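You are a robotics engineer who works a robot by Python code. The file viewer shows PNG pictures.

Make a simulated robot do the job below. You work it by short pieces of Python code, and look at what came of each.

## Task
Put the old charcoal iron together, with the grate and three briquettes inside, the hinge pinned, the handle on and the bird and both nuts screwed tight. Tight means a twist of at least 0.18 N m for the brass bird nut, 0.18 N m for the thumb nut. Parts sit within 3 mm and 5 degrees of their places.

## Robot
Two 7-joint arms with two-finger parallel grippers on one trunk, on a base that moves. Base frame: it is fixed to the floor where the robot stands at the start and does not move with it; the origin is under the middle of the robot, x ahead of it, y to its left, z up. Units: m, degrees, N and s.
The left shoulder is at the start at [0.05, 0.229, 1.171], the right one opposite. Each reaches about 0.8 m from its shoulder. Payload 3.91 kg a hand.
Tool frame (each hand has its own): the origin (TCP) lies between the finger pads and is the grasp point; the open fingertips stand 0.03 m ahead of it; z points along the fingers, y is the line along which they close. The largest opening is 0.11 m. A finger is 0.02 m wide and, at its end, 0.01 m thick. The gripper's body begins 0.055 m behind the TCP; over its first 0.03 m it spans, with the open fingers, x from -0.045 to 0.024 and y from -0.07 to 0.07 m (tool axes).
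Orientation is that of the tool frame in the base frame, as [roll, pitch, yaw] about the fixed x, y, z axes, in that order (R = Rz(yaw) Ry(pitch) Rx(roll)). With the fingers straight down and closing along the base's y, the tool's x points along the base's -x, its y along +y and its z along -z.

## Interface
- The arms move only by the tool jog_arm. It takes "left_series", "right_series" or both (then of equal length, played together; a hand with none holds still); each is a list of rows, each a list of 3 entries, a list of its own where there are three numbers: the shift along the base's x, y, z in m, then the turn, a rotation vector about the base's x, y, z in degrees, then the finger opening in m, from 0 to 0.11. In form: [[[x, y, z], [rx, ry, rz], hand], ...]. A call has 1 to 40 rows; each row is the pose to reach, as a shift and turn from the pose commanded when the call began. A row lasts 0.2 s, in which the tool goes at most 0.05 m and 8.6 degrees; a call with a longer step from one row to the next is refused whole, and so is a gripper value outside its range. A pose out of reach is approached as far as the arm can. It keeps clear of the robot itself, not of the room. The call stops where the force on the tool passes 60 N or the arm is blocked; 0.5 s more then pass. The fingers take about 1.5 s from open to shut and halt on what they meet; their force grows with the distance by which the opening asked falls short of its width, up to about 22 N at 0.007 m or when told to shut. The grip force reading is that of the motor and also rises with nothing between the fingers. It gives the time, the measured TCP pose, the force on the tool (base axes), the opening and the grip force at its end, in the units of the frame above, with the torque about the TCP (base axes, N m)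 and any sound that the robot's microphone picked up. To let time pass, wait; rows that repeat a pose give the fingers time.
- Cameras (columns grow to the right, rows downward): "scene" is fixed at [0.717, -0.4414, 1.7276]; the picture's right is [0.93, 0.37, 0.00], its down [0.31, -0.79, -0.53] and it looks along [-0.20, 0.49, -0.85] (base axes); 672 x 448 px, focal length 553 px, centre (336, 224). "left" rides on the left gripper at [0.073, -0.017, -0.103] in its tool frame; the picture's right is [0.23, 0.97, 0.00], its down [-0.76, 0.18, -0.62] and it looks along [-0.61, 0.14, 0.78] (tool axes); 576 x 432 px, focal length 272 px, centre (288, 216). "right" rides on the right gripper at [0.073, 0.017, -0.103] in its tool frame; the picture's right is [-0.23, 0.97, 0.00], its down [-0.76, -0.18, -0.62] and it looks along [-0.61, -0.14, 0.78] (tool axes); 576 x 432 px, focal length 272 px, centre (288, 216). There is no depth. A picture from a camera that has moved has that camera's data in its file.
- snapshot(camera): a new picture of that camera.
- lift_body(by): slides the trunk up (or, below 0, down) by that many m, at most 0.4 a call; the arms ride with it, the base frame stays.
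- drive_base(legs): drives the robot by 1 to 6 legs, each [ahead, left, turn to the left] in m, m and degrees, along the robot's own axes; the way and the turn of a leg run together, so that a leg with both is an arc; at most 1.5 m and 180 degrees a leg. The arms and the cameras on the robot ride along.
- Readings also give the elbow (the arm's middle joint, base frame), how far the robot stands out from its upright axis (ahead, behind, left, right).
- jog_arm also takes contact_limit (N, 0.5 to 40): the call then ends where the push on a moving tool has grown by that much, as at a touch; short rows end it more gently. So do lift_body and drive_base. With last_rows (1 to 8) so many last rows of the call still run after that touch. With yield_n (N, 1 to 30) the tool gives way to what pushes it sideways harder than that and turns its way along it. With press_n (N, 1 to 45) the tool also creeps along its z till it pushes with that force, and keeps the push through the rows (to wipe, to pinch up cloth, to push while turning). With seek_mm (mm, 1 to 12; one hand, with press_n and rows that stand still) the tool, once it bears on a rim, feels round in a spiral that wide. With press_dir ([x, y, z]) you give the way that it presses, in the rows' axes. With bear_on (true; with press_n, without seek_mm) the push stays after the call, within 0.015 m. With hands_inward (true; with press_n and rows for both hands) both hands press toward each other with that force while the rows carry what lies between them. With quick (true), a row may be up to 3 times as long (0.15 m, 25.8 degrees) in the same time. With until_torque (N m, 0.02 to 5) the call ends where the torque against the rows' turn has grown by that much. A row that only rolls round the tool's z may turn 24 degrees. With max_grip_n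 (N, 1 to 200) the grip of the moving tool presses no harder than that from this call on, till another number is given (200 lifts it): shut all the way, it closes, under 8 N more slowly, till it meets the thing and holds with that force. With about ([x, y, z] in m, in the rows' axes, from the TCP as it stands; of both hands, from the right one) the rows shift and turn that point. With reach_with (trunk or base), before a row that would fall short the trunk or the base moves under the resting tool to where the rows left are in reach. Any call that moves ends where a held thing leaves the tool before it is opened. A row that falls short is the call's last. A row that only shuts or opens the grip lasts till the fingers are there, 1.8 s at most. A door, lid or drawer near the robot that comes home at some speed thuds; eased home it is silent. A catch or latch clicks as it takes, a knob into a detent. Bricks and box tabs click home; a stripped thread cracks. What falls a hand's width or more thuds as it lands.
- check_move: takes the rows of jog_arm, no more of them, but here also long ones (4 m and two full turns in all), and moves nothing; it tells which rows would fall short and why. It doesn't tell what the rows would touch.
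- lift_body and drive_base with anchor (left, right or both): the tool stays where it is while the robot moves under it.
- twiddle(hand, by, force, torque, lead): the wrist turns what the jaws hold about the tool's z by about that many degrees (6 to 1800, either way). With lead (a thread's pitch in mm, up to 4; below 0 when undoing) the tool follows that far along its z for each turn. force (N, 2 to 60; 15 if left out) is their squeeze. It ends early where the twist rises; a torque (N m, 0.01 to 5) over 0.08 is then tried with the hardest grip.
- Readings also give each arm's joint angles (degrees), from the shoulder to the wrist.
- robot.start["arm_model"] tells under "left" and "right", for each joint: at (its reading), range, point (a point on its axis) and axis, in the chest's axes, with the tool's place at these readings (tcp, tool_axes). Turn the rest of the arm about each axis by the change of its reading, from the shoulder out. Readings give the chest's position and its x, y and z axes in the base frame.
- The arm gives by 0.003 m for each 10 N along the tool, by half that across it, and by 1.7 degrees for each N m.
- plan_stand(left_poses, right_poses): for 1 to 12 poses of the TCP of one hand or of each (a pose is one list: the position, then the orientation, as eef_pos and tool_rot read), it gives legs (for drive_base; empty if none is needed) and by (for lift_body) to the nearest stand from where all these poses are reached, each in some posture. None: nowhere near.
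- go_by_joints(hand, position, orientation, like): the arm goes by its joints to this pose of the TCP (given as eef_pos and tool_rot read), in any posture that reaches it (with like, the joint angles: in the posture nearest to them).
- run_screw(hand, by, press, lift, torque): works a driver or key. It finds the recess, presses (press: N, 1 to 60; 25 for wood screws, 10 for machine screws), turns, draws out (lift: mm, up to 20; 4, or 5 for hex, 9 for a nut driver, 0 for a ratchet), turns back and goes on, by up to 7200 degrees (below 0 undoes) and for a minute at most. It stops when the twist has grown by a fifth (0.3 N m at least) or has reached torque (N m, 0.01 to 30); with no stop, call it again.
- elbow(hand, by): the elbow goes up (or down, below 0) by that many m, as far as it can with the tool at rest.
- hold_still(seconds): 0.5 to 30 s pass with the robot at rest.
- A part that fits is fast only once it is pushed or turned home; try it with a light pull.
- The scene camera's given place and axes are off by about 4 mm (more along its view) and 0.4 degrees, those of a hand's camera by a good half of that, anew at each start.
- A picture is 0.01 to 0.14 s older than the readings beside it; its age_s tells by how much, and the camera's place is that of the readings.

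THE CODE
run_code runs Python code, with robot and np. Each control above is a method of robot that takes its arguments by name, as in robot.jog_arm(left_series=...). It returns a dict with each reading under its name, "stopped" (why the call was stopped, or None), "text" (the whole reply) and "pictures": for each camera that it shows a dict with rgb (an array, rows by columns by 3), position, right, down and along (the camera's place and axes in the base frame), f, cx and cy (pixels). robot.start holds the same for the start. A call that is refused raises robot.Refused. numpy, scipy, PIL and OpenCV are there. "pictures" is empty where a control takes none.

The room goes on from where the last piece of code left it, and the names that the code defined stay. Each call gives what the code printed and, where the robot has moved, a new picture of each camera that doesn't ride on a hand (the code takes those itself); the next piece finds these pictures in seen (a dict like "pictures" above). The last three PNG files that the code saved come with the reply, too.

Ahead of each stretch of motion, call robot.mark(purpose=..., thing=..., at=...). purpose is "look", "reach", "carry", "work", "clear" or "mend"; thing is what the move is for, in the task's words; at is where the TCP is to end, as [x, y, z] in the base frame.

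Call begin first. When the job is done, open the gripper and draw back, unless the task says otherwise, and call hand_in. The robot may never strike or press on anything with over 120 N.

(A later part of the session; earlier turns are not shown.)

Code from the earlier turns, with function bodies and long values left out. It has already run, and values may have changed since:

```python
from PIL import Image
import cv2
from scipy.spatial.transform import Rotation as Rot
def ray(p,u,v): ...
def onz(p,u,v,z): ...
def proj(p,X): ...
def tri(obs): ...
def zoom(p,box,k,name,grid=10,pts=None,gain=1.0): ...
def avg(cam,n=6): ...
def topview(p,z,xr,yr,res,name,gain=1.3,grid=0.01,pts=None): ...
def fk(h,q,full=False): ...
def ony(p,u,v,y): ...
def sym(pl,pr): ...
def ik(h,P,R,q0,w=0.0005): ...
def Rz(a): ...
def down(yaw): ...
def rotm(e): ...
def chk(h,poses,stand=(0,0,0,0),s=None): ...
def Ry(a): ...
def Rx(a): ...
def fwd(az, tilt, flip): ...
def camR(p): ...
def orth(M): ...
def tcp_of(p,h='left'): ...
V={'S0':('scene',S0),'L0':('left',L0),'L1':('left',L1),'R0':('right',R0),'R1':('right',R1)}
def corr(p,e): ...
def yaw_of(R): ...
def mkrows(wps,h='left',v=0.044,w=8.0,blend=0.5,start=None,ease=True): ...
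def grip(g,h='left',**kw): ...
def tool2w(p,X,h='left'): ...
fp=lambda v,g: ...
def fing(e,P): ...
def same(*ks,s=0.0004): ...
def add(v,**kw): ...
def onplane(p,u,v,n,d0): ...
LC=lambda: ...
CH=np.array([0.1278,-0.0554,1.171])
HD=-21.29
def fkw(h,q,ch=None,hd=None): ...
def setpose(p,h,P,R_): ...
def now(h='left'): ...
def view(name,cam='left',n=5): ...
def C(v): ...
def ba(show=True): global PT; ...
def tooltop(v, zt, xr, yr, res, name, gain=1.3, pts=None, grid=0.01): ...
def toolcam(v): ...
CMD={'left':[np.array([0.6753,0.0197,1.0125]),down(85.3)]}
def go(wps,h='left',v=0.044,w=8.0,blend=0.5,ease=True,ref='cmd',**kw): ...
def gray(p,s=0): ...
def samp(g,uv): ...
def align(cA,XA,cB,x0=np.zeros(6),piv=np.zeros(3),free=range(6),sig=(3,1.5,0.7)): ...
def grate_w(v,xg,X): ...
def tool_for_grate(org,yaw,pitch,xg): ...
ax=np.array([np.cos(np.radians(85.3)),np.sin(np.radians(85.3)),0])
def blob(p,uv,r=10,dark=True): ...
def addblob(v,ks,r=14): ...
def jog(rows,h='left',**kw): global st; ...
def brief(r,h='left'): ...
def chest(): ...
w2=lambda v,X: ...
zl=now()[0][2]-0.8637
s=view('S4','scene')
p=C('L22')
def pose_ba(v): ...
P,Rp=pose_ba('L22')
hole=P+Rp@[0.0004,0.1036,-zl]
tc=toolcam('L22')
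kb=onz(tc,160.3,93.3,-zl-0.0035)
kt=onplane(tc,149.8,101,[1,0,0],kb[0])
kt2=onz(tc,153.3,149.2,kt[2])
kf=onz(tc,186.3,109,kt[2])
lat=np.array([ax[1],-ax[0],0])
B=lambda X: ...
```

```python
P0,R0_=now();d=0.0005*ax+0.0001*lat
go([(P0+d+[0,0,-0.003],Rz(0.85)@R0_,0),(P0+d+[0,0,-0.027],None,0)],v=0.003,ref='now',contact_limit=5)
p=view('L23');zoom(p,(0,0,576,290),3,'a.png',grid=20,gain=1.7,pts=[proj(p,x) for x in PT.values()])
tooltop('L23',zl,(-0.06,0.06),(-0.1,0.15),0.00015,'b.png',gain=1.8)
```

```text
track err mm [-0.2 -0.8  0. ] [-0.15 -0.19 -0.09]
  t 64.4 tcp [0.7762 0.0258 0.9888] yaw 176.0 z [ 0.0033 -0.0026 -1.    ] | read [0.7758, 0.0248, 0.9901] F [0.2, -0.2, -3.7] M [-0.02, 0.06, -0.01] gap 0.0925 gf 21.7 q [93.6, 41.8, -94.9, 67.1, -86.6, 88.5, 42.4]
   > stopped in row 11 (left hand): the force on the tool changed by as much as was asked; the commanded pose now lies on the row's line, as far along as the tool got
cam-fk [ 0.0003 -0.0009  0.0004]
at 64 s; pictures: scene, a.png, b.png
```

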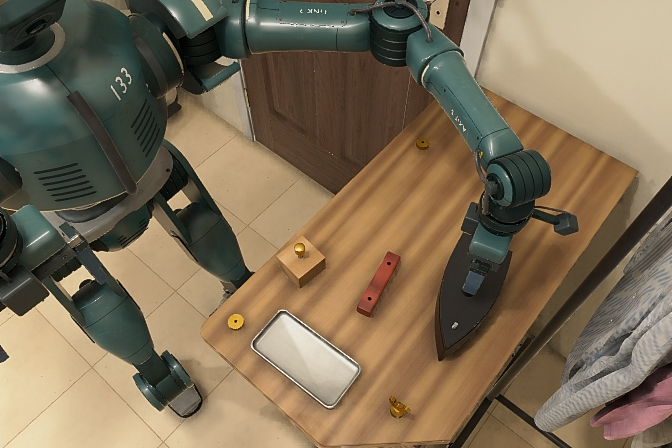

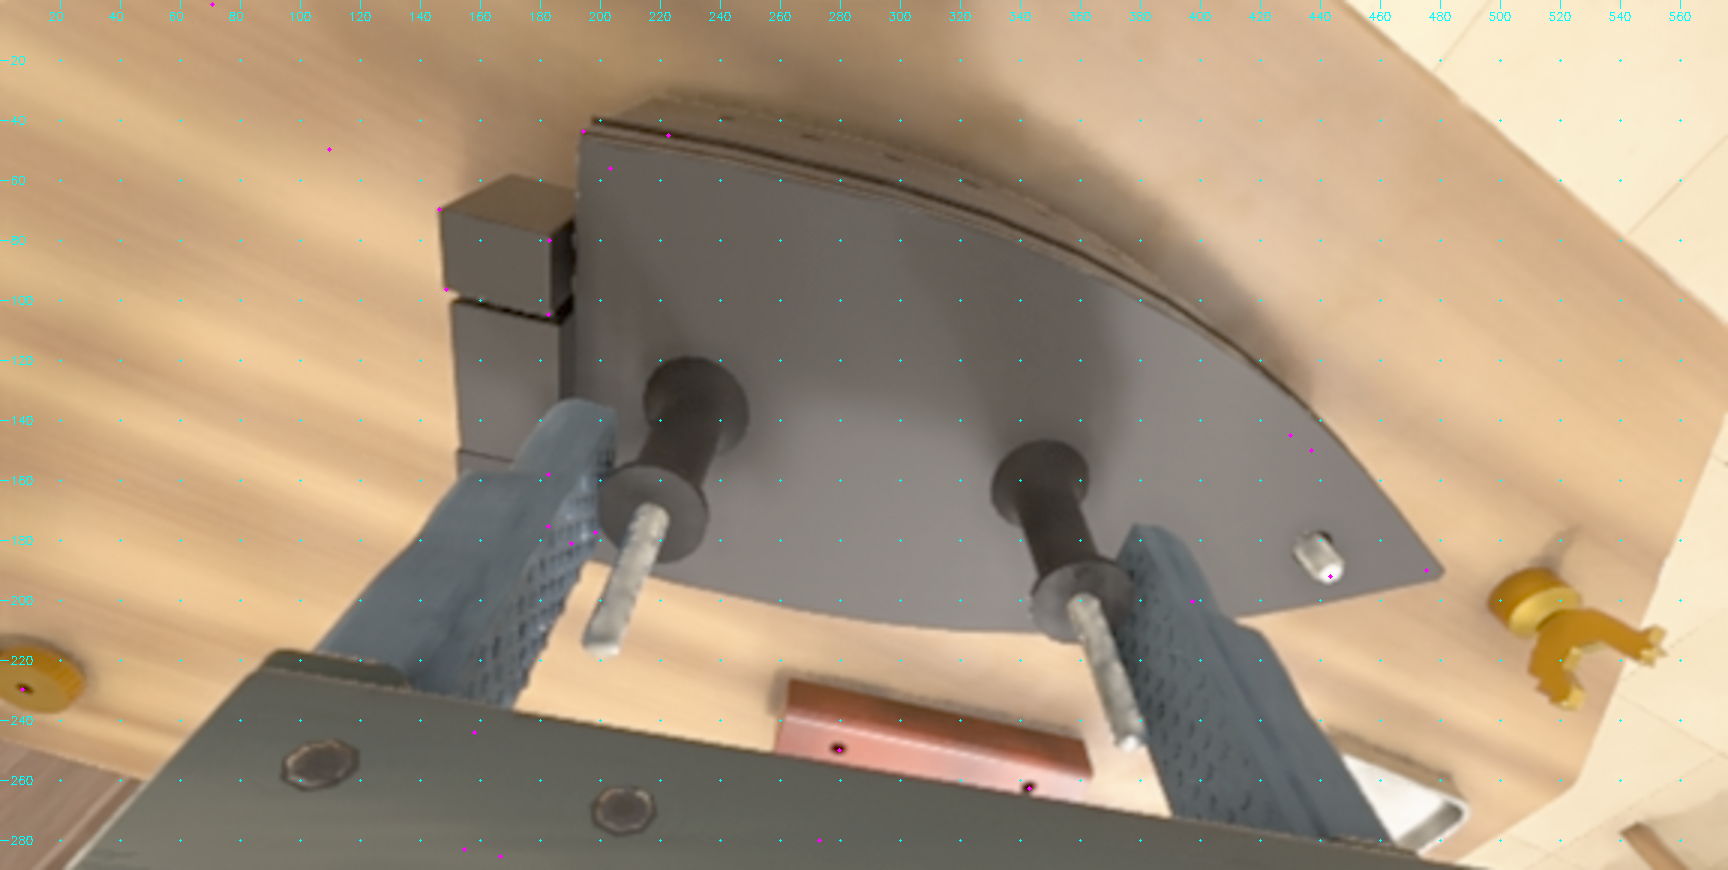

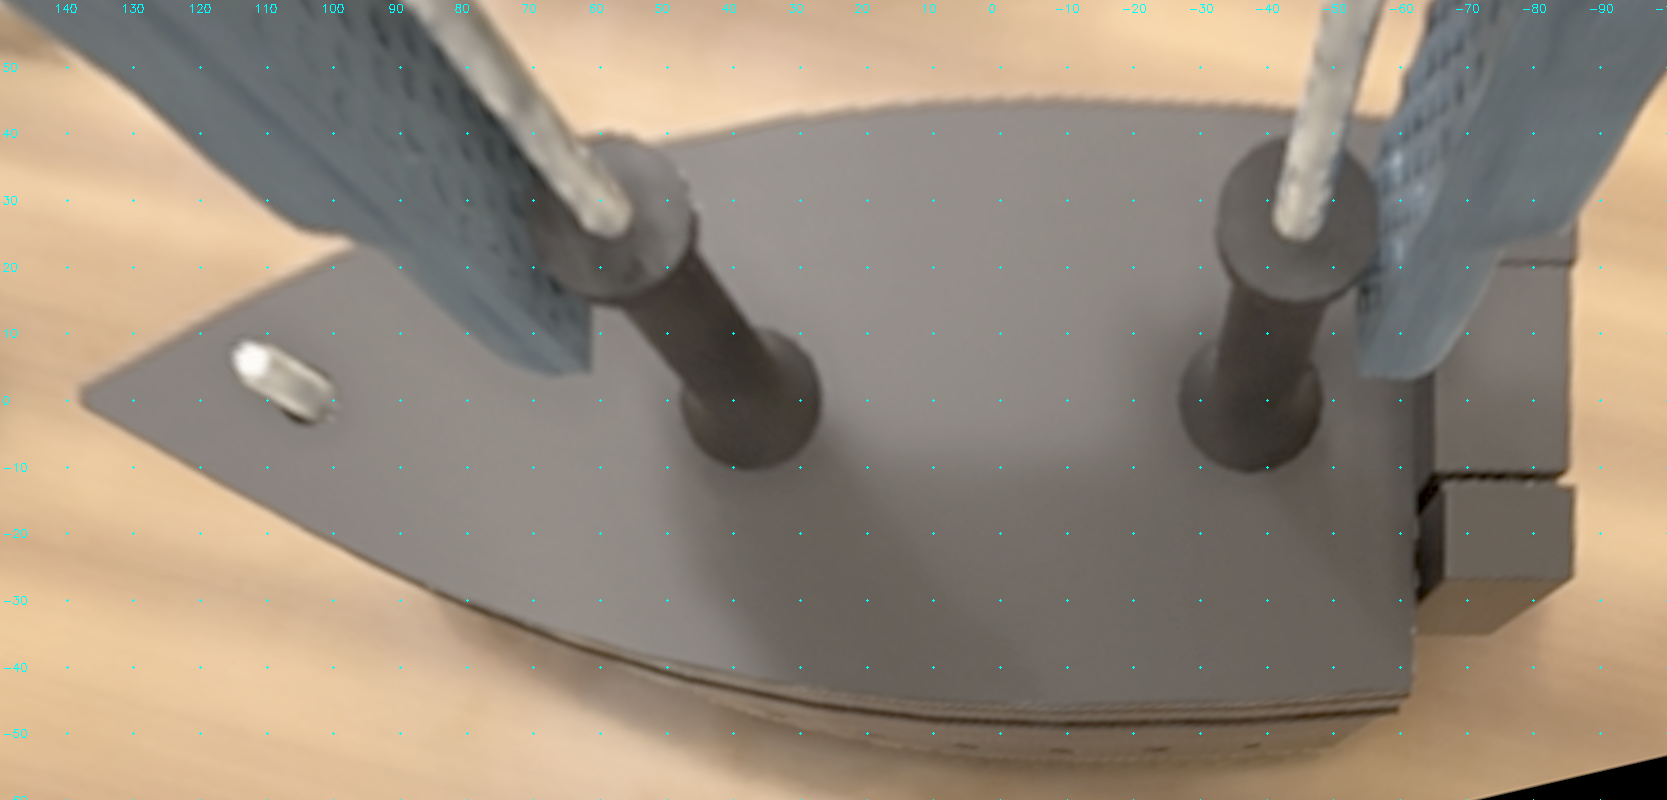

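```python
S_=PT['studtop']
def onlat(p,u,v,l): return onplane(p,u,v,lat,S_@lat+l)
def sideview(p,l,ar,zr,res,name,gain=2,pts=None):
    As=np.arange(ar[1],ar[0],-res);Z=np.arange(zr[1],zr[0],-res);A,ZZ=np.meshgrid(As,Z)
    P=(np.r_[S_[:2],0]+l*lat)+A[...,None]*ax+ZZ[...,None]*np.array([0,0,1.])
    uv=proj(p,P.reshape(-1,3)).reshape(*A.shape,2).astype(np.float32)-0.5
    a=cv2.remap(p['rgb'],uv[...,0],uv[...,1],cv2.INTER_CUBIC);a=np.ascontiguousarray((255*(a/255.)**(1/gain)).astype(np.uint8))
    for z in np.arange(np.ceil(zr[0]/.005),zr[1]/.005)*.005:
        r=int(round((zr[1]-z)/res));cv2.putText(a,'%d'%round(z*1000),(2,r+4),0,0.38,(0,255,255),1)
        for y in np.arange(np.ceil(ar[0]/.005),ar[1]/.005)*.005:
            c=int(round((ar[1]-y)/res));cv2.circle(a,(c,r),1,(0,255,255),-1);cv2.putText(a,'%d'%round(y*1000),(c-12,12),0,0.38,(0,255,255),1)
    if name: Image.fromarray(a).save(name)
    return a
Image.fromarray(np.hstack([sideview(C('L4'),l,(0.16,0.19),(0.915,0.947),0.00006,None) for l in (-0.0284,0.0161)])).save('a.png')
P,Rp=pose_ba('L23')
print('knuckle hole',B(P+Rp@[-0.0148,-0.0726,-0.0552]),'kb',B(P+Rp@kb),'kt',B(P+Rp@kt),'kt2',B(P+Rp@kt2),'hole',B(P+Rp@[0.0004,0.1036,-zl]))
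zoom(p,(138,35,218,165),10,'b.png',gain=1.7,grid=5,pts=[proj(p,PT[k]) for k in PT if k.startswith(('or','lug'))])
zoom(p,(420,165,490,205),16,'c.png',gain=1.3,grid=5,pts=[proj(p,PT[k]) for k in ('studtop','nose')])
```

```text
knuckle hole [ 14.0643 176.2911 933.4855] kb [ 13.9895 184.3365 926.6502] kt [ 13.9368 184.3421 941.7166] kt2 [-14.1142 184.2343 941.6181] hole [  0.8967  -0.0788 930.5234]
at 64 s; pictures: a.png, b.png, c.png
```

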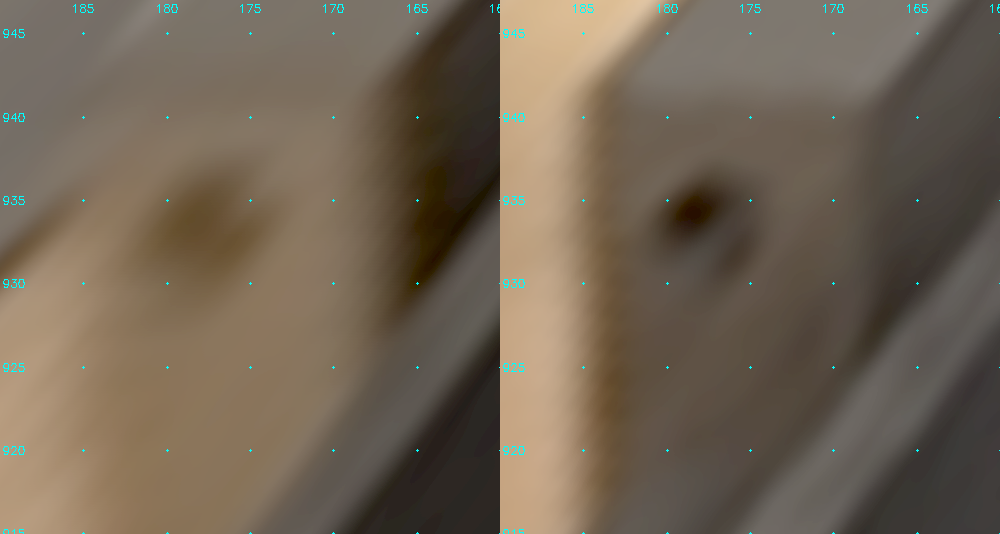

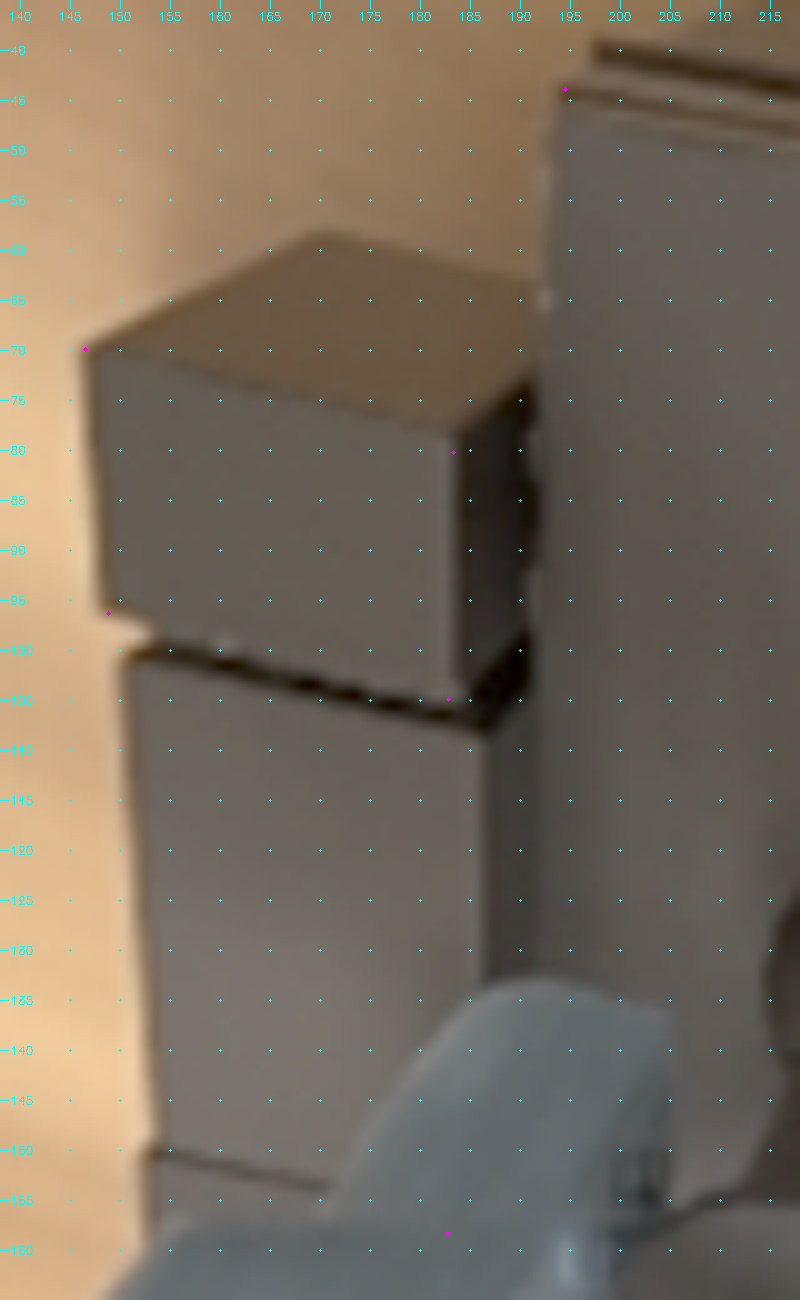

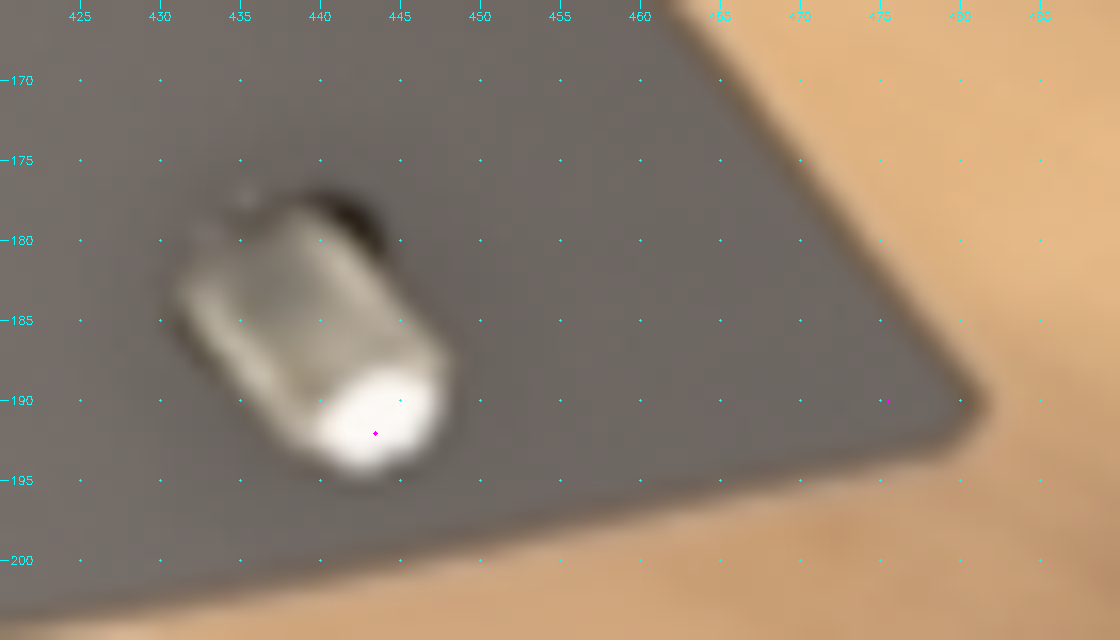

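```python
robot.mark(purpose='carry',thing='lid',at=[0.776,0.0268,0.9885])
d=0.001*ax-0.0003*lat+[0,0,-0.0002]
jog([[d.tolist(),[0,0,-0.2],0]]*2)
p=view('L24')
zoom(p,(138,35,218,165),10,'b.png',gain=1.7,grid=5,pts=[proj(p,PT[k]) for k in PT if k.startswith(('or','lug'))])
zoom(p,(420,165,490,205),16,'c.png',gain=1.3,grid=5,pts=[proj(p,PT[k]) for k in ('studtop','nose')])
```

```text
track err mm [-0.2 -1.3  0.3] [-0.15 -0.18  0.01]
  t 64.9 tcp [0.776  0.0263 0.9889] yaw 175.9 z [ 0.0032 -0.0026 -1.    ] | read [0.7757, 0.0253, 0.9901] F [0.0, 0.0, -2.2] M [0.03, -0.02, -0.02] gap 0.0925 gf 21.8 q [93.6, 41.9, -94.9, 67.2, -86.6, 88.5, 42.3]
cam-fk [ 0.0003 -0.0009  0.0003]
at 65 s; pictures: scene, b.png, c.png
```

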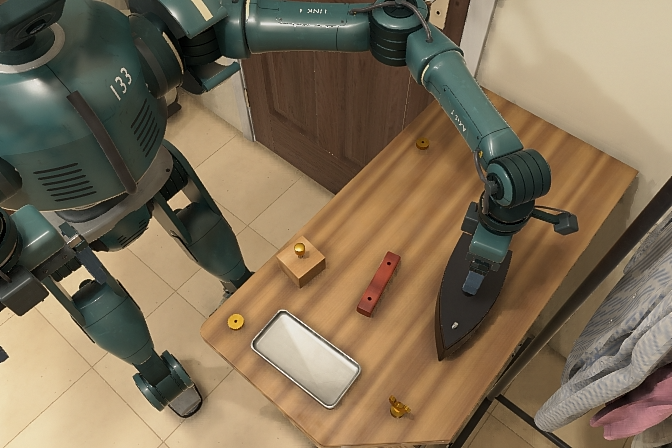

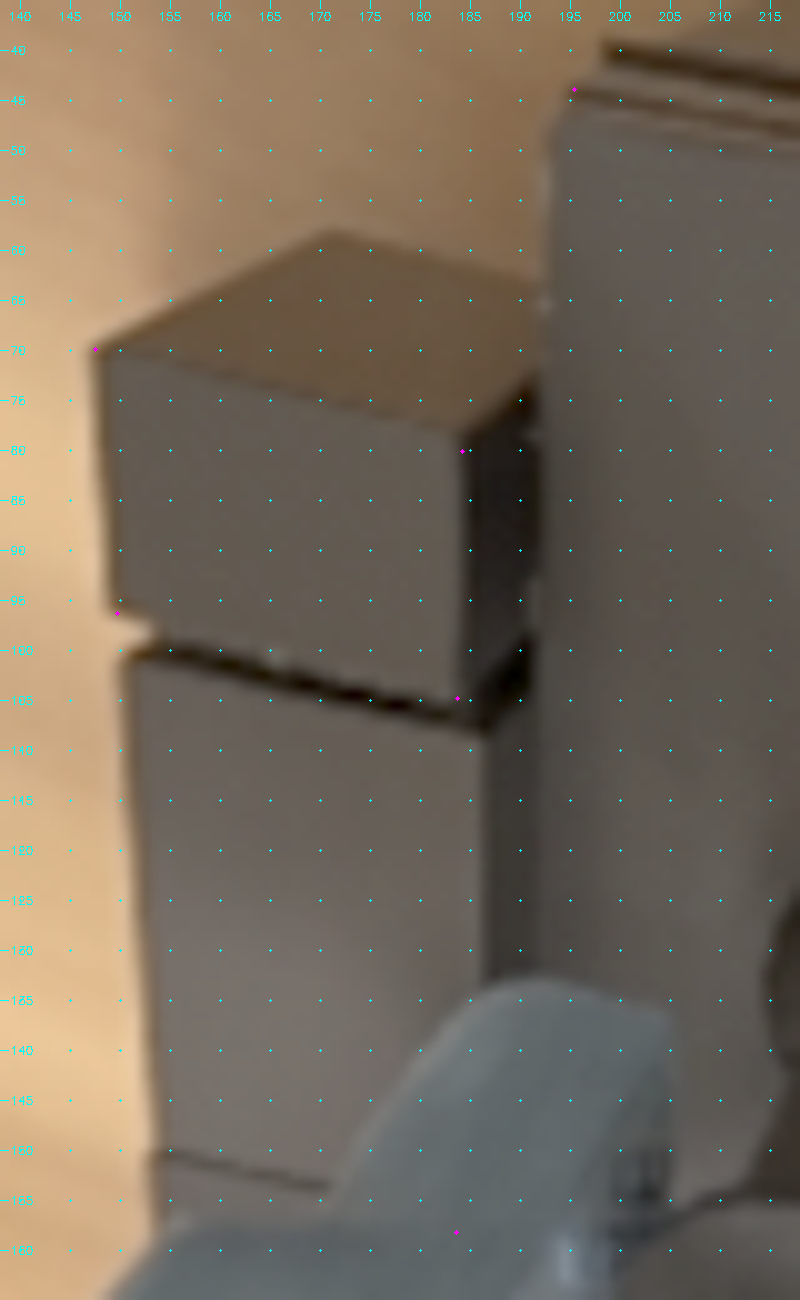

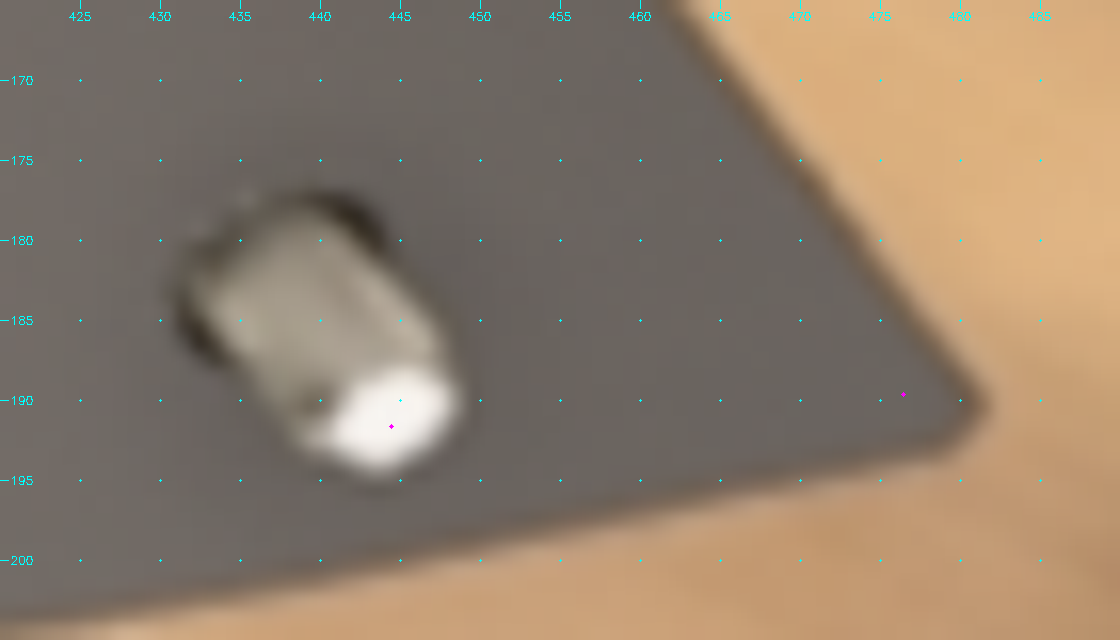

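```python
def revolve(c,prof,n=40):
    t=np.linspace(0,2*np.pi,n,endpoint=False)
    return np.array([[c[0]+r*np.cos(a),c[1]+r*np.sin(a),z] for r,z in prof for a in t])
def vview(p,c,w,zr,res,gain=1.2,az=None):
    # picture resampled on the upright plane through c that faces the camera
    d=np.array(c[:2])-p['position'][:2];d/=np.linalg.norm(d);s_=np.array([d[1],-d[0],0])
    if az is not None: s_=Rz(az)[:,0]
    A,Z=np.meshgrid(np.arange(-w,w,res),np.arange(zr[1],zr[0],-res))
    P=np.r_[c[:2],0]+A[...,None]*s_+Z[...,None]*np.array([0,0,1.])
    uv=proj(p,P.reshape(-1,3)).reshape(*A.shape,2).astype(np.float32)-0.5
    a=cv2.remap(p['rgb'],uv[...,0],uv[...,1],cv2.INTER_CUBIC);a=np.ascontiguousarray((255*(a/255.)**(1/gain)).astype(np.uint8))
    for z in np.arange(np.ceil(zr[0]/.005),zr[1]/.005)*.005:
        r=int(round((zr[1]-z)/res));cv2.putText(a,'%d'%round(z*1000),(2,r+4),0,0.38,(0,0,255),1)
        for y in np.arange(np.ceil(-w/.005),w/.005)*.005:
            cc=int(round((y+w)/res));cv2.circle(a,(cc,r),1,(0,0,255),-1);cv2.putText(a,'%d'%round(y*1000),(cc-8,12),0,0.38,(0,0,255),1)
    return a
def over(vs,X,c,k=10,r=24,gain=1.2):
    ims=[]
    for v in vs:
        p=C(v) if isinstance(v,str) else v;u=proj(p,c).round().astype(int)
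        zoom(p,(u[0]-r,u[1]-r,u[0]+r,u[1]+r),k,'tmp.jpg',grid=0,gain=gain);a=np.array(Image.open('tmp.jpg'))
        for q in proj(p,X): cv2.circle(a,(int((q[0]-u[0]+r)*k),int((q[1]-u[1]+r)*k)),1,(0,0,255),-1)
        ims.append(a)
    return np.hstack(ims)
pc=[0.4942,-0.0368]
X=revolve(pc,[(0.003,0.8995),(0.009,0.915),(0.009,0.929),(0.0005,0.932)])
Image.fromarray(np.vstack([over(['S0','L0','L4'],X,pc+[0.918]),over(['R1','R0','L22'],X,pc+[0.918])])).save('a.png')
def pinR(th,roll):
    c=ax*np.sin(np.radians(roll))+np.array([0,0,np.cos(np.radians(roll))]);t=np.radians(th)
    x=c*np.cos(t)+lat*np.sin(t);z=lat*np.cos(t)-c*np.sin(t);return np.c_[x,np.cross(z,x),z]
HOLE=np.r_[S_[:2],0.933]+0.1773*ax-0.0284*lat;print(HOLE)
RI=pinR(30,55)
for az in (60,90,120,150,180,210): print(az,np.degrees(Rot.from_matrix(RI@fwd(az,30,0).T).magnitude()).round(),ik('left',np.array(pc+[0.92])@Rz(HD)-CH@Rz(HD)-0.022*(Rz(-HD)@fwd(az,30,0))[:,2],Rz(-HD)@fwd(az,30,0),np.array([90,45,-100,110,-90,80,az-70.])))
for q0 in ([90,75,-100,120,-90,40,120],[40,60,-60,120,-30,20,120],[40,60,-60,120,30,-20,60],[20,40,-30,120,-120,20,120],[90,75,-100,120,-160,40,160]):
    for d_ in (0.07,0.008):
        print(*ik('left',Rz(-HD)@(HOLE-d_*lat-0.022*RI[:,2]-CH),Rz(-HD)@RI,np.array(q0,float)))
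```

```text
[0.754  0.1015 0.933 ]
60 173.0 (array([  96.5254,   22.4689, -109.9477,  121.6769,  -94.015 ,  102.0068,
          0.0858]), np.float64(4.1470597657833885e-09), np.float64(9.190884269469478e-06))
90 152.0 (array([  94.0765,   24.2449, -107.1545,  111.8799,  -82.8801,  102.7596,
         18.4395]), np.float64(3.25061478879547e-09), np.float64(7.689422342988e-06))
120 132.0 (array([  90.3787,   29.4059, -102.8335,  105.6001,  -74.9078,  101.6578,
         37.6904]), np.float64(4.480907075419133e-09), np.float64(9.416802434525945e-06))
150 115.0 (array([ 86.5436,  37.1511, -97.9685, 104.1613, -69.6505,  96.8114,
        58.3963]), np.float64(5.080750474339641e-09), np.float64(1.102785066176741e-05))
180 100.0 (array([ 83.1586,  46.81  , -93.9033, 107.8877, -67.4571,  87.4307,
        80.4348]), np.float64(5.006885134604573e-09), np.float64(1.2689691003615703e-05))
210 92.0 (array([ 81.1456,  57.2629, -92.4088, 115.9576, -69.534 ,  73.9595,
       104.7072]), np.float64(6.161015696567425e-09), np.float64(1.6246100602314195e-05))
[ 119.7352  100.1651 -146.      124.6013 -163.       15.203   119.9601] 0.008982496274865852 12.83985711370737
[  88.6725   82.9255 -124.4845  114.1688  -42.122   -29.2458    5.8718] 4.51048986646504e-08 0.00012904063357504778
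[ 29.1269  90.7837 -69.5939 125.5187 -44.8414 -34.2881   2.3056] 3.019709909959878e-08 7.648081710597198e-05
[ 43.4213  83.9201 -75.9988 114.1734 -37.57   -25.8441  -2.926 ] 3.738766460495329e-08 0.00010381110531707312
[ 29.714   90.7807 -70.1763 125.5187 -44.8364 -34.2821   2.2945] 1.142959367708269e-08 2.5214930881124512e-05
[ 35.9644  83.6581 -68.0077 114.1737 -36.6496 -25.3165  -4.5414] 4.511705771373167e-09 1.867769082087468e-05
[ -29.4969   49.8356   12.7882  125.5174 -157.817    22.3465   87.1792] 1.978701907640583e-08 9.64226272617565e-06
[ -13.3597   57.5551   -0.0394  114.1747 -158.3256   20.2791   93.9355] 1.50388003169577e-08 1.4481495598096808e-05
[ 119.7352  100.1652 -146.      124.6013 -163.       15.2029  119.9601] 0.008982557929118475 12.839842953680636
[ -13.2945   59.8297   -1.6435  114.175  -162.9999   19.5023  100.4385] 5.511223128695232e-08 7.213677030696005e-05
at 65 s; pictures: a.png
```

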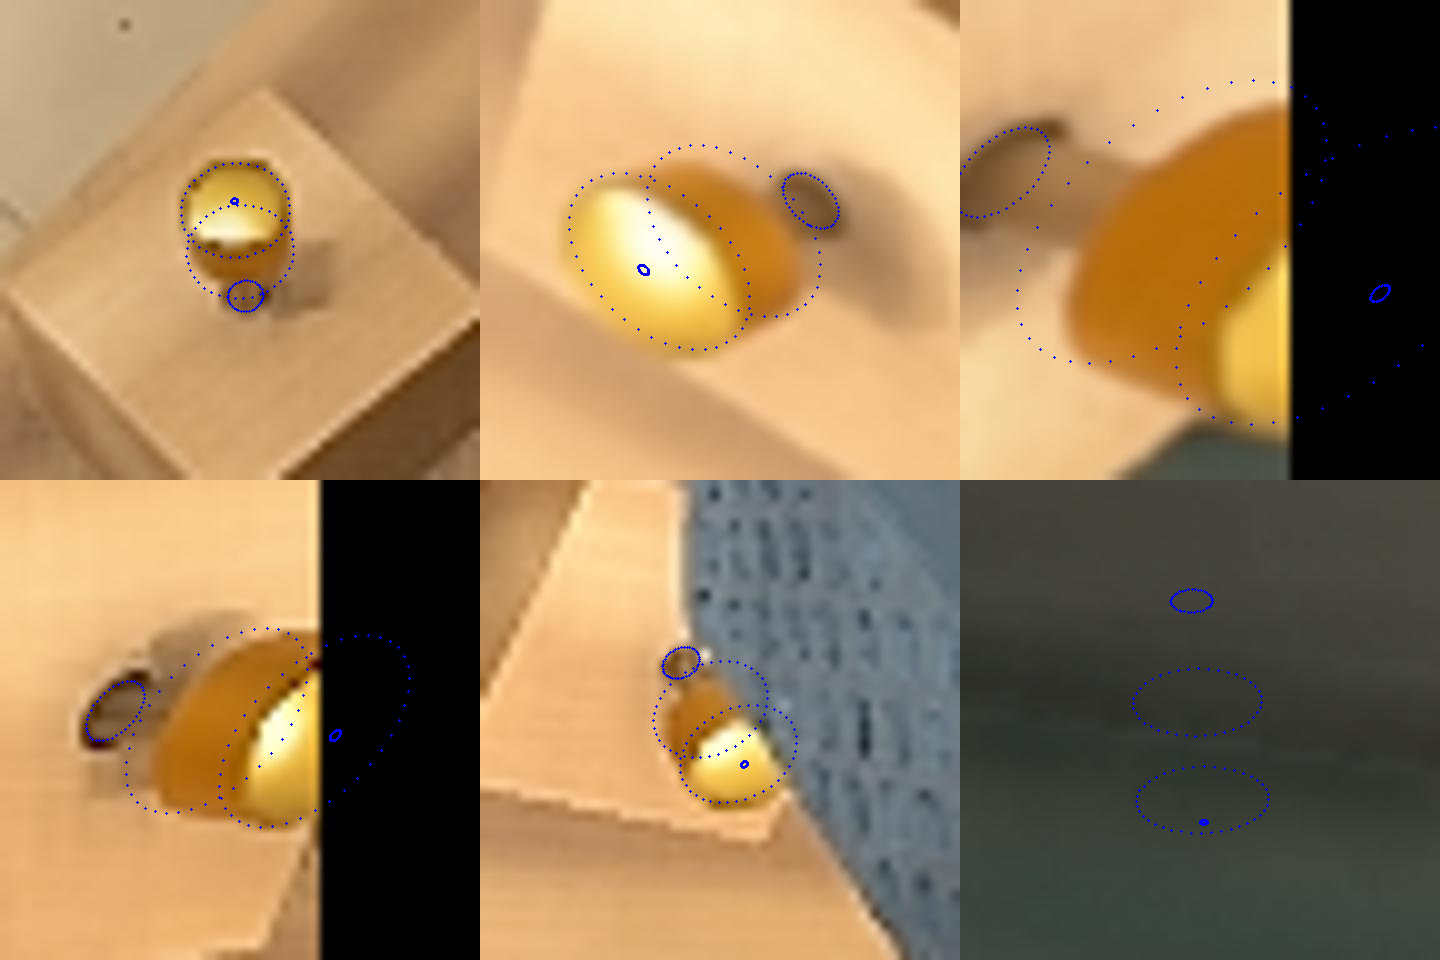

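```python
robot.mark(purpose='clear',thing='lid',at=[0.72,0.03,1.005])
grip(0.11)
p=view('L25');zoom(p,(138,35,218,165),8,'c.png',gain=1.7,grid=5,pts=[proj(p,PT[k]) for k in PT if k.startswith(('or','lug'))])
RP=fwd(90,30,0);bt=np.array([0.0066,0,0.0328]);KB=np.array([0.4944,-0.0365,0.9185])
G=KB-RP@bt;print(G)
robot.mark(purpose='reach',thing='hinge pin',at=G.tolist())
go([([0.725,0.03,1.005],down(174),0.11),(G-0.075*RP[:,2],RP,0.045),(G-0.04*RP[:,2],RP,0.045)],v=0.035)
p=view('L26');zoom(p,(0,0,576,290),3,'a.png',grid=20,gain=1.3,pts=[proj(p,PT[k]) for k in PT if k.startswith(('blk','pinh','h','or','lug','stud'))])
pc=list(KB[:2]);X=revolve(pc,[(0.003,0.8995),(0.0088,0.9185),(0.0088,0.931),(0.0005,0.934)])
Image.fromarray(np.vstack([over(['S0','L0','L4'],X,pc+[0.918],k=8,r=32),over(['R1','R0','L26'],X,pc+[0.918],k=8,r=32)])).save('b.png')
```

```text
track err mm [-0.4 -0.8  0.5] [-0.15 -0.17  0.01]
  t 65.7 tcp [0.7758 0.0268 0.9891] yaw 175.9 z [ 0.003  -0.0027 -1.    ] | read [0.7773, 0.0273, 0.9889] F [0.1, 0.6, 0.0] M [0.0, 0.01, -0.01] gap 0.1096 gf 0.1 q [93.6, 42.0, -94.9, 67.3, -86.6, 88.5, 42.3]
cam-fk [ 0.0008 -0.0004  0.0008]
[ 0.4944 -0.0472  0.9502]
track err mm [-2.  -1.1 -2.5] [ 0.08  0.07 -0.31]
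  t 69.2 tcp [ 0.4924 -0.0683  0.9823] yaw 89.7 z [ 0.0016  0.5011 -0.8654] | read [0.4932, -0.0684, 0.9826] F [-0.4, -0.2, -0.2] M [-0.02, -0.02, 0.0] gap 0.0454 gf 0.2 q [106.7, 18.7, -112.5, 109.6, -71.5, 98.0, 15.9]
cam-fk [ 0.0012 -0.0001 -0.0003]
at 69 s; pictures: scene, c.png, a.png, b.png
```

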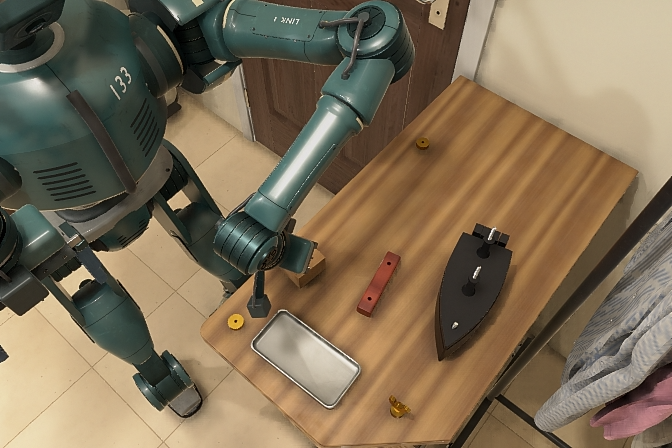

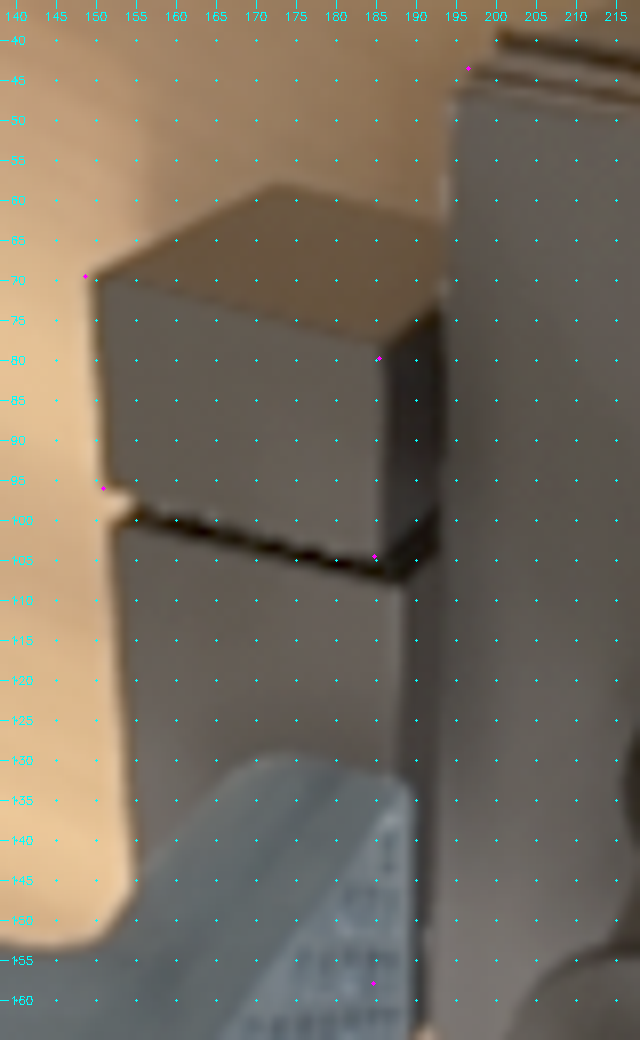

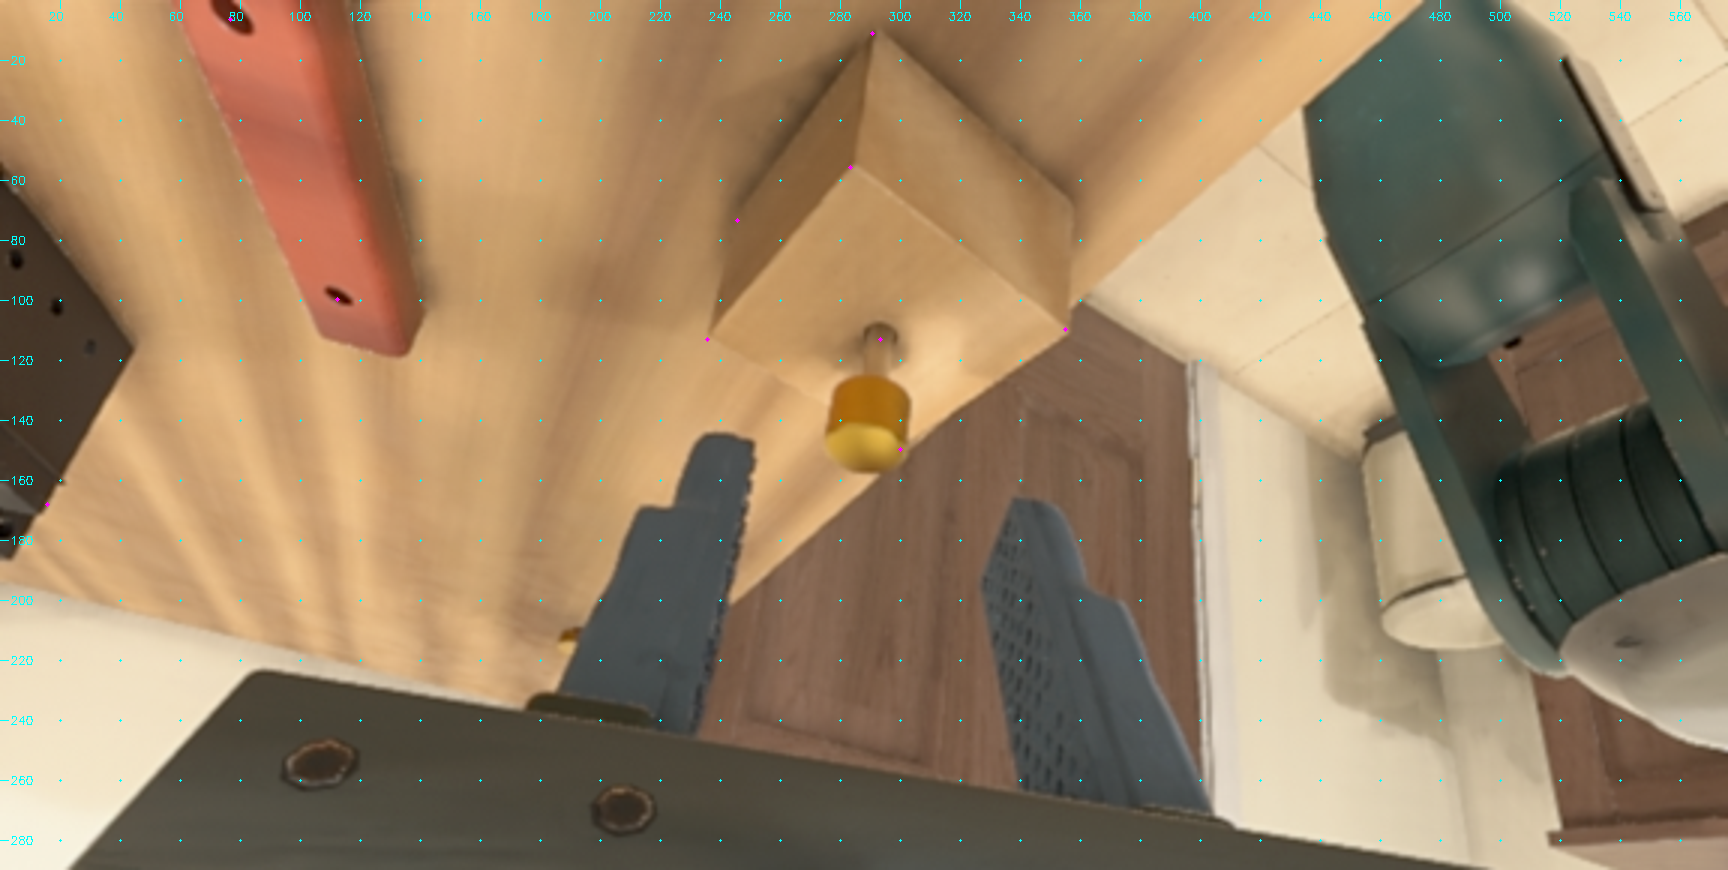

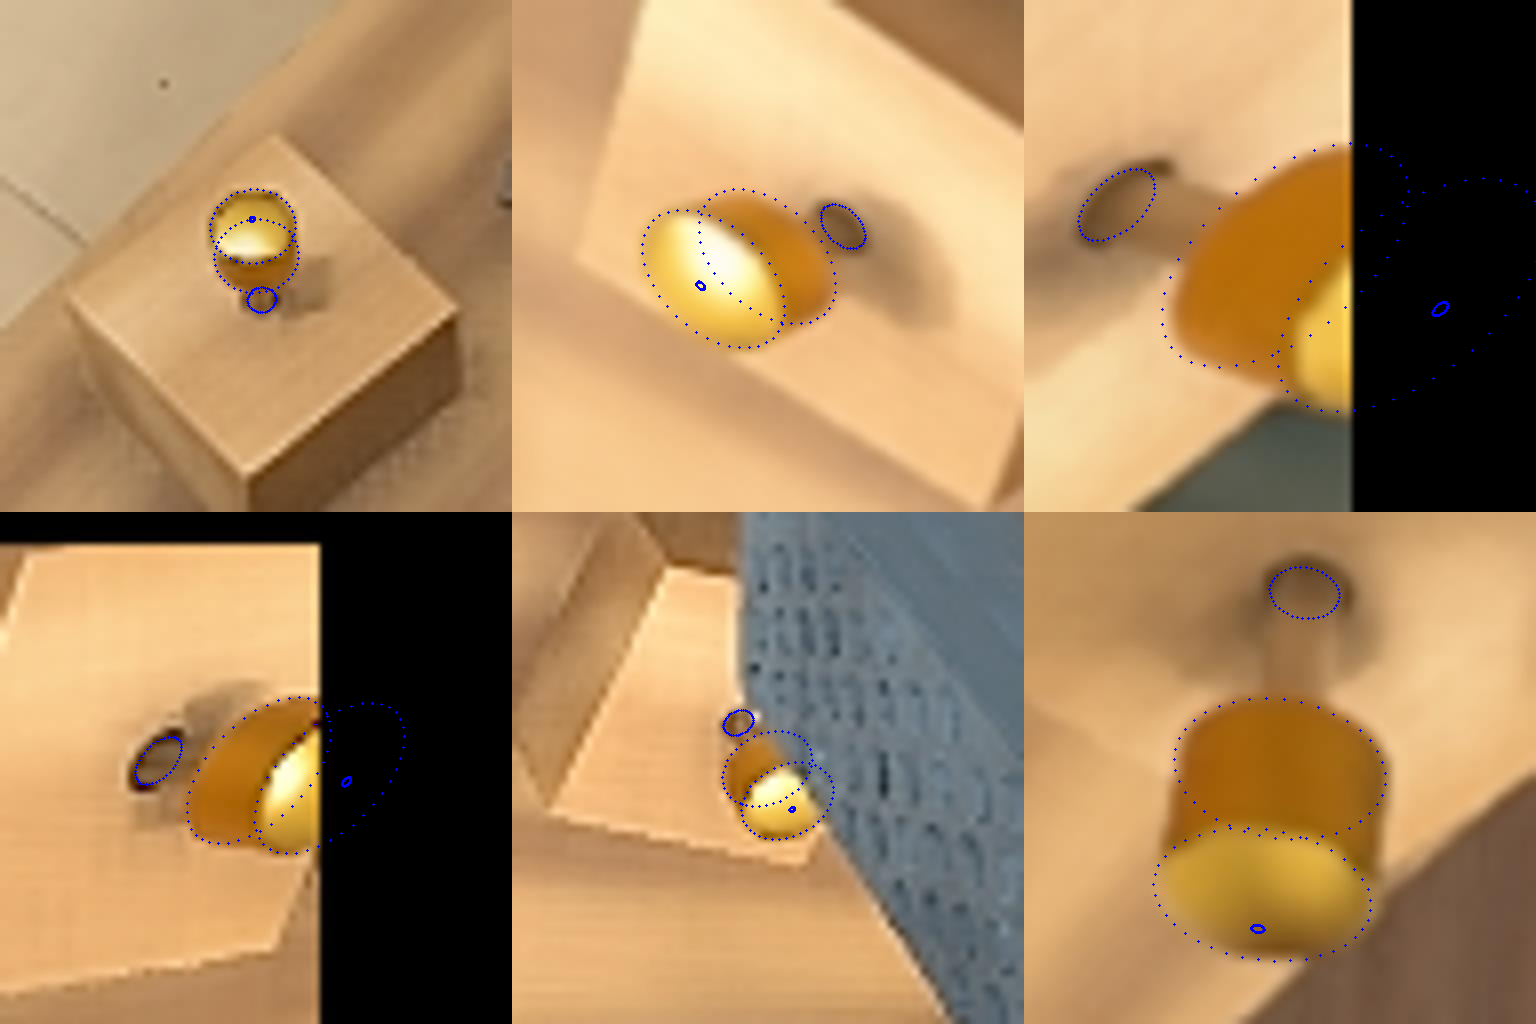

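```python
e_=now()[0]-CMD['left'][0];CMD['left'][0]=CMD['left'][0]+0.35*e_
go([(G+[0,0,0.0003],RP,0.032)],v=0.012)
p=view('L27');P,R_=now();print('knob base in tool',R_.T@(KB-P))
Image.fromarray(over(['L27'],X,pc+[0.918],k=8,r=60)).save('b.png')
```

```text
track err mm [ 1.8 -0.2  0.5] [-0.03  0.15  0.19]
  t 70.7 tcp [ 0.4962 -0.0474  0.951 ] yaw 90.2 z [-0.0039  0.4995 -0.8663] | read [0.4963, -0.0469, 0.9522] F [-0.1, 0.2, 0.0] M [0.03, 0.0, -0.03] gap 0.0311 gf 0.1 q [103.9, 21.7, -115.7, 112.0, -76.1, 95.1, 16.3]
cam-fk [-0.0004 -0.0008 -0.0002]
knob base in tool [0.0068 0.0017 0.0336]
at 71 s; pictures: scene, b.png
```

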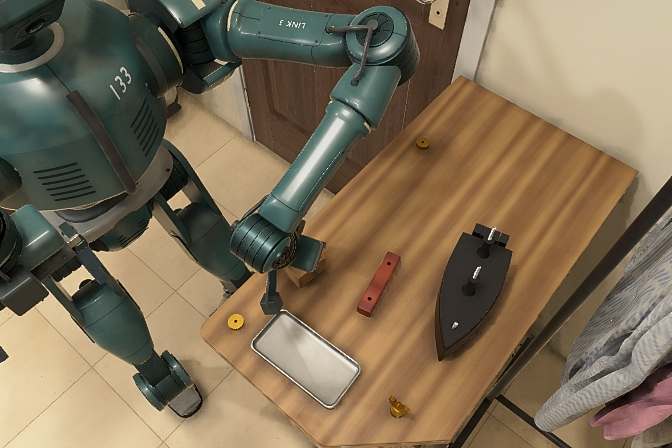

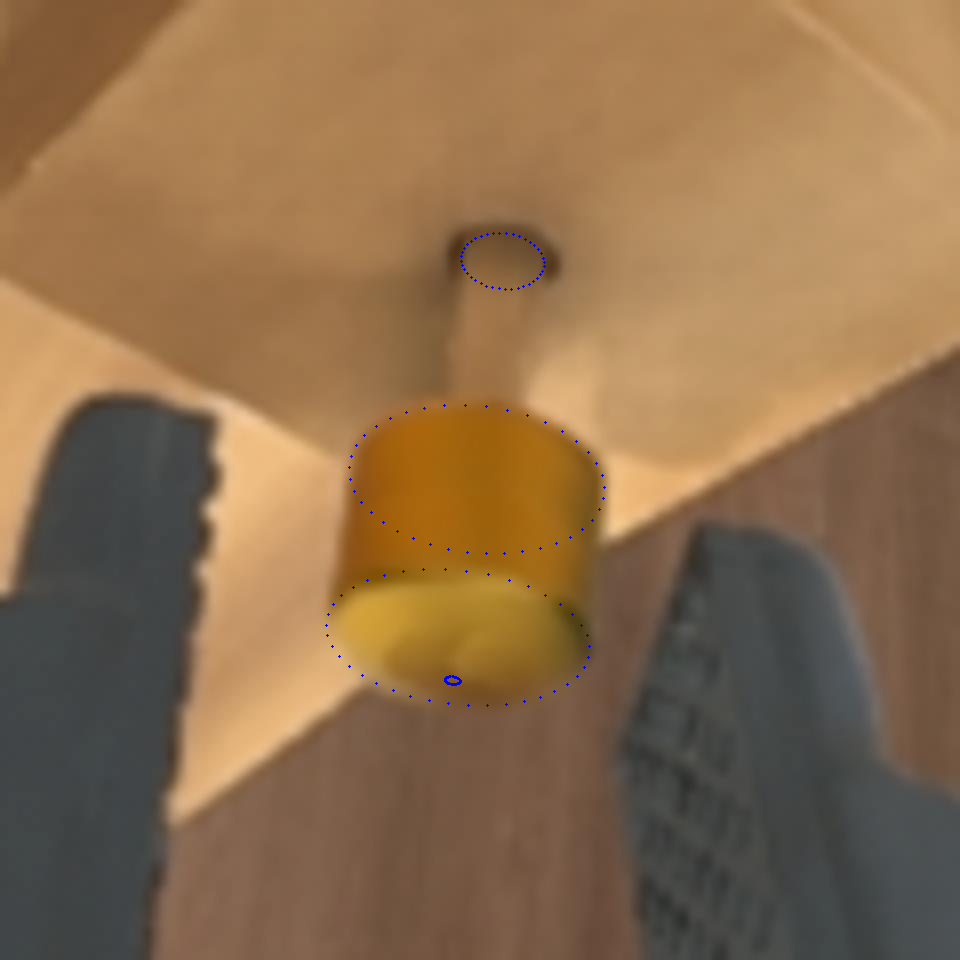

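```python
d=[-0.0017,0.0003,-0.0009]
jog([[d,[0,0,0],0.024],[d,[0,0,0],0.0]])
p=view('L28');P,R_=now();print('knob base in tool',R_.T@(KB-P),'dir',R_.T@[0,0,-1])
Image.fromarray(over(['L28'],X,pc+[0.918],k=8,r=60)).save('b.png')
robot.mark(purpose='carry',thing='hinge pin',at=(HOLE-pinR(30,62)@bt).tolist())
c0=CMD['left'][0]
go([(c0+[0,0,0.058],None,0)],v=0.012)
p=view('L29');zoom(p,(220,20,380,200),6,'a.png',gain=1.3)
r_=view('R2','right');zoom(r_,(400,0,576,150),6,'c.png',gain=1.3)
```

```text
track err mm [ 1.5 -0.1  0.9] [0.09 0.09 0.25]
  t 71.4 tcp [ 0.4942 -0.0469  0.9505] yaw 90.3 z [-0.0035  0.5013 -0.8653] | read [0.4946, -0.0468, 0.9512] F [0.1, 0.3, 2.1] M [0.01, -0.05, -0.05] gap 0.0164 gf 21.4 q [103.8, 21.6, -115.7, 112.3, -76.1, 95.1, 16.8]
cam-fk [-0.0004 -0.0005  0.0002]
knob base in tool [ 0.007  -0.0002  0.033 ] dir [ 0.5013 -0.0015  0.8653]
track err mm [1.3 0.3 1. ] [0.03 0.2  0.31]
  t 73.1 tcp [ 0.494  -0.0465  1.0086] yaw 90.3 z [-0.0057  0.5004 -0.8658] | read [0.4934, -0.0458, 1.0084] F [-1.0, -0.5, -0.1] M [0.0, -0.01, 0.02] gap 0.0164 gf 21.8 q [109.7, 23.6, -110.8, 113.4, -69.5, 100.6, 15.5]
cam-fk [-0.0004 -0.0008 -0.0006]
cam-fk [-0.0017 -0.0002  0.0014]
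at 73 s; pictures: scene, b.png, a.png, c.png
```

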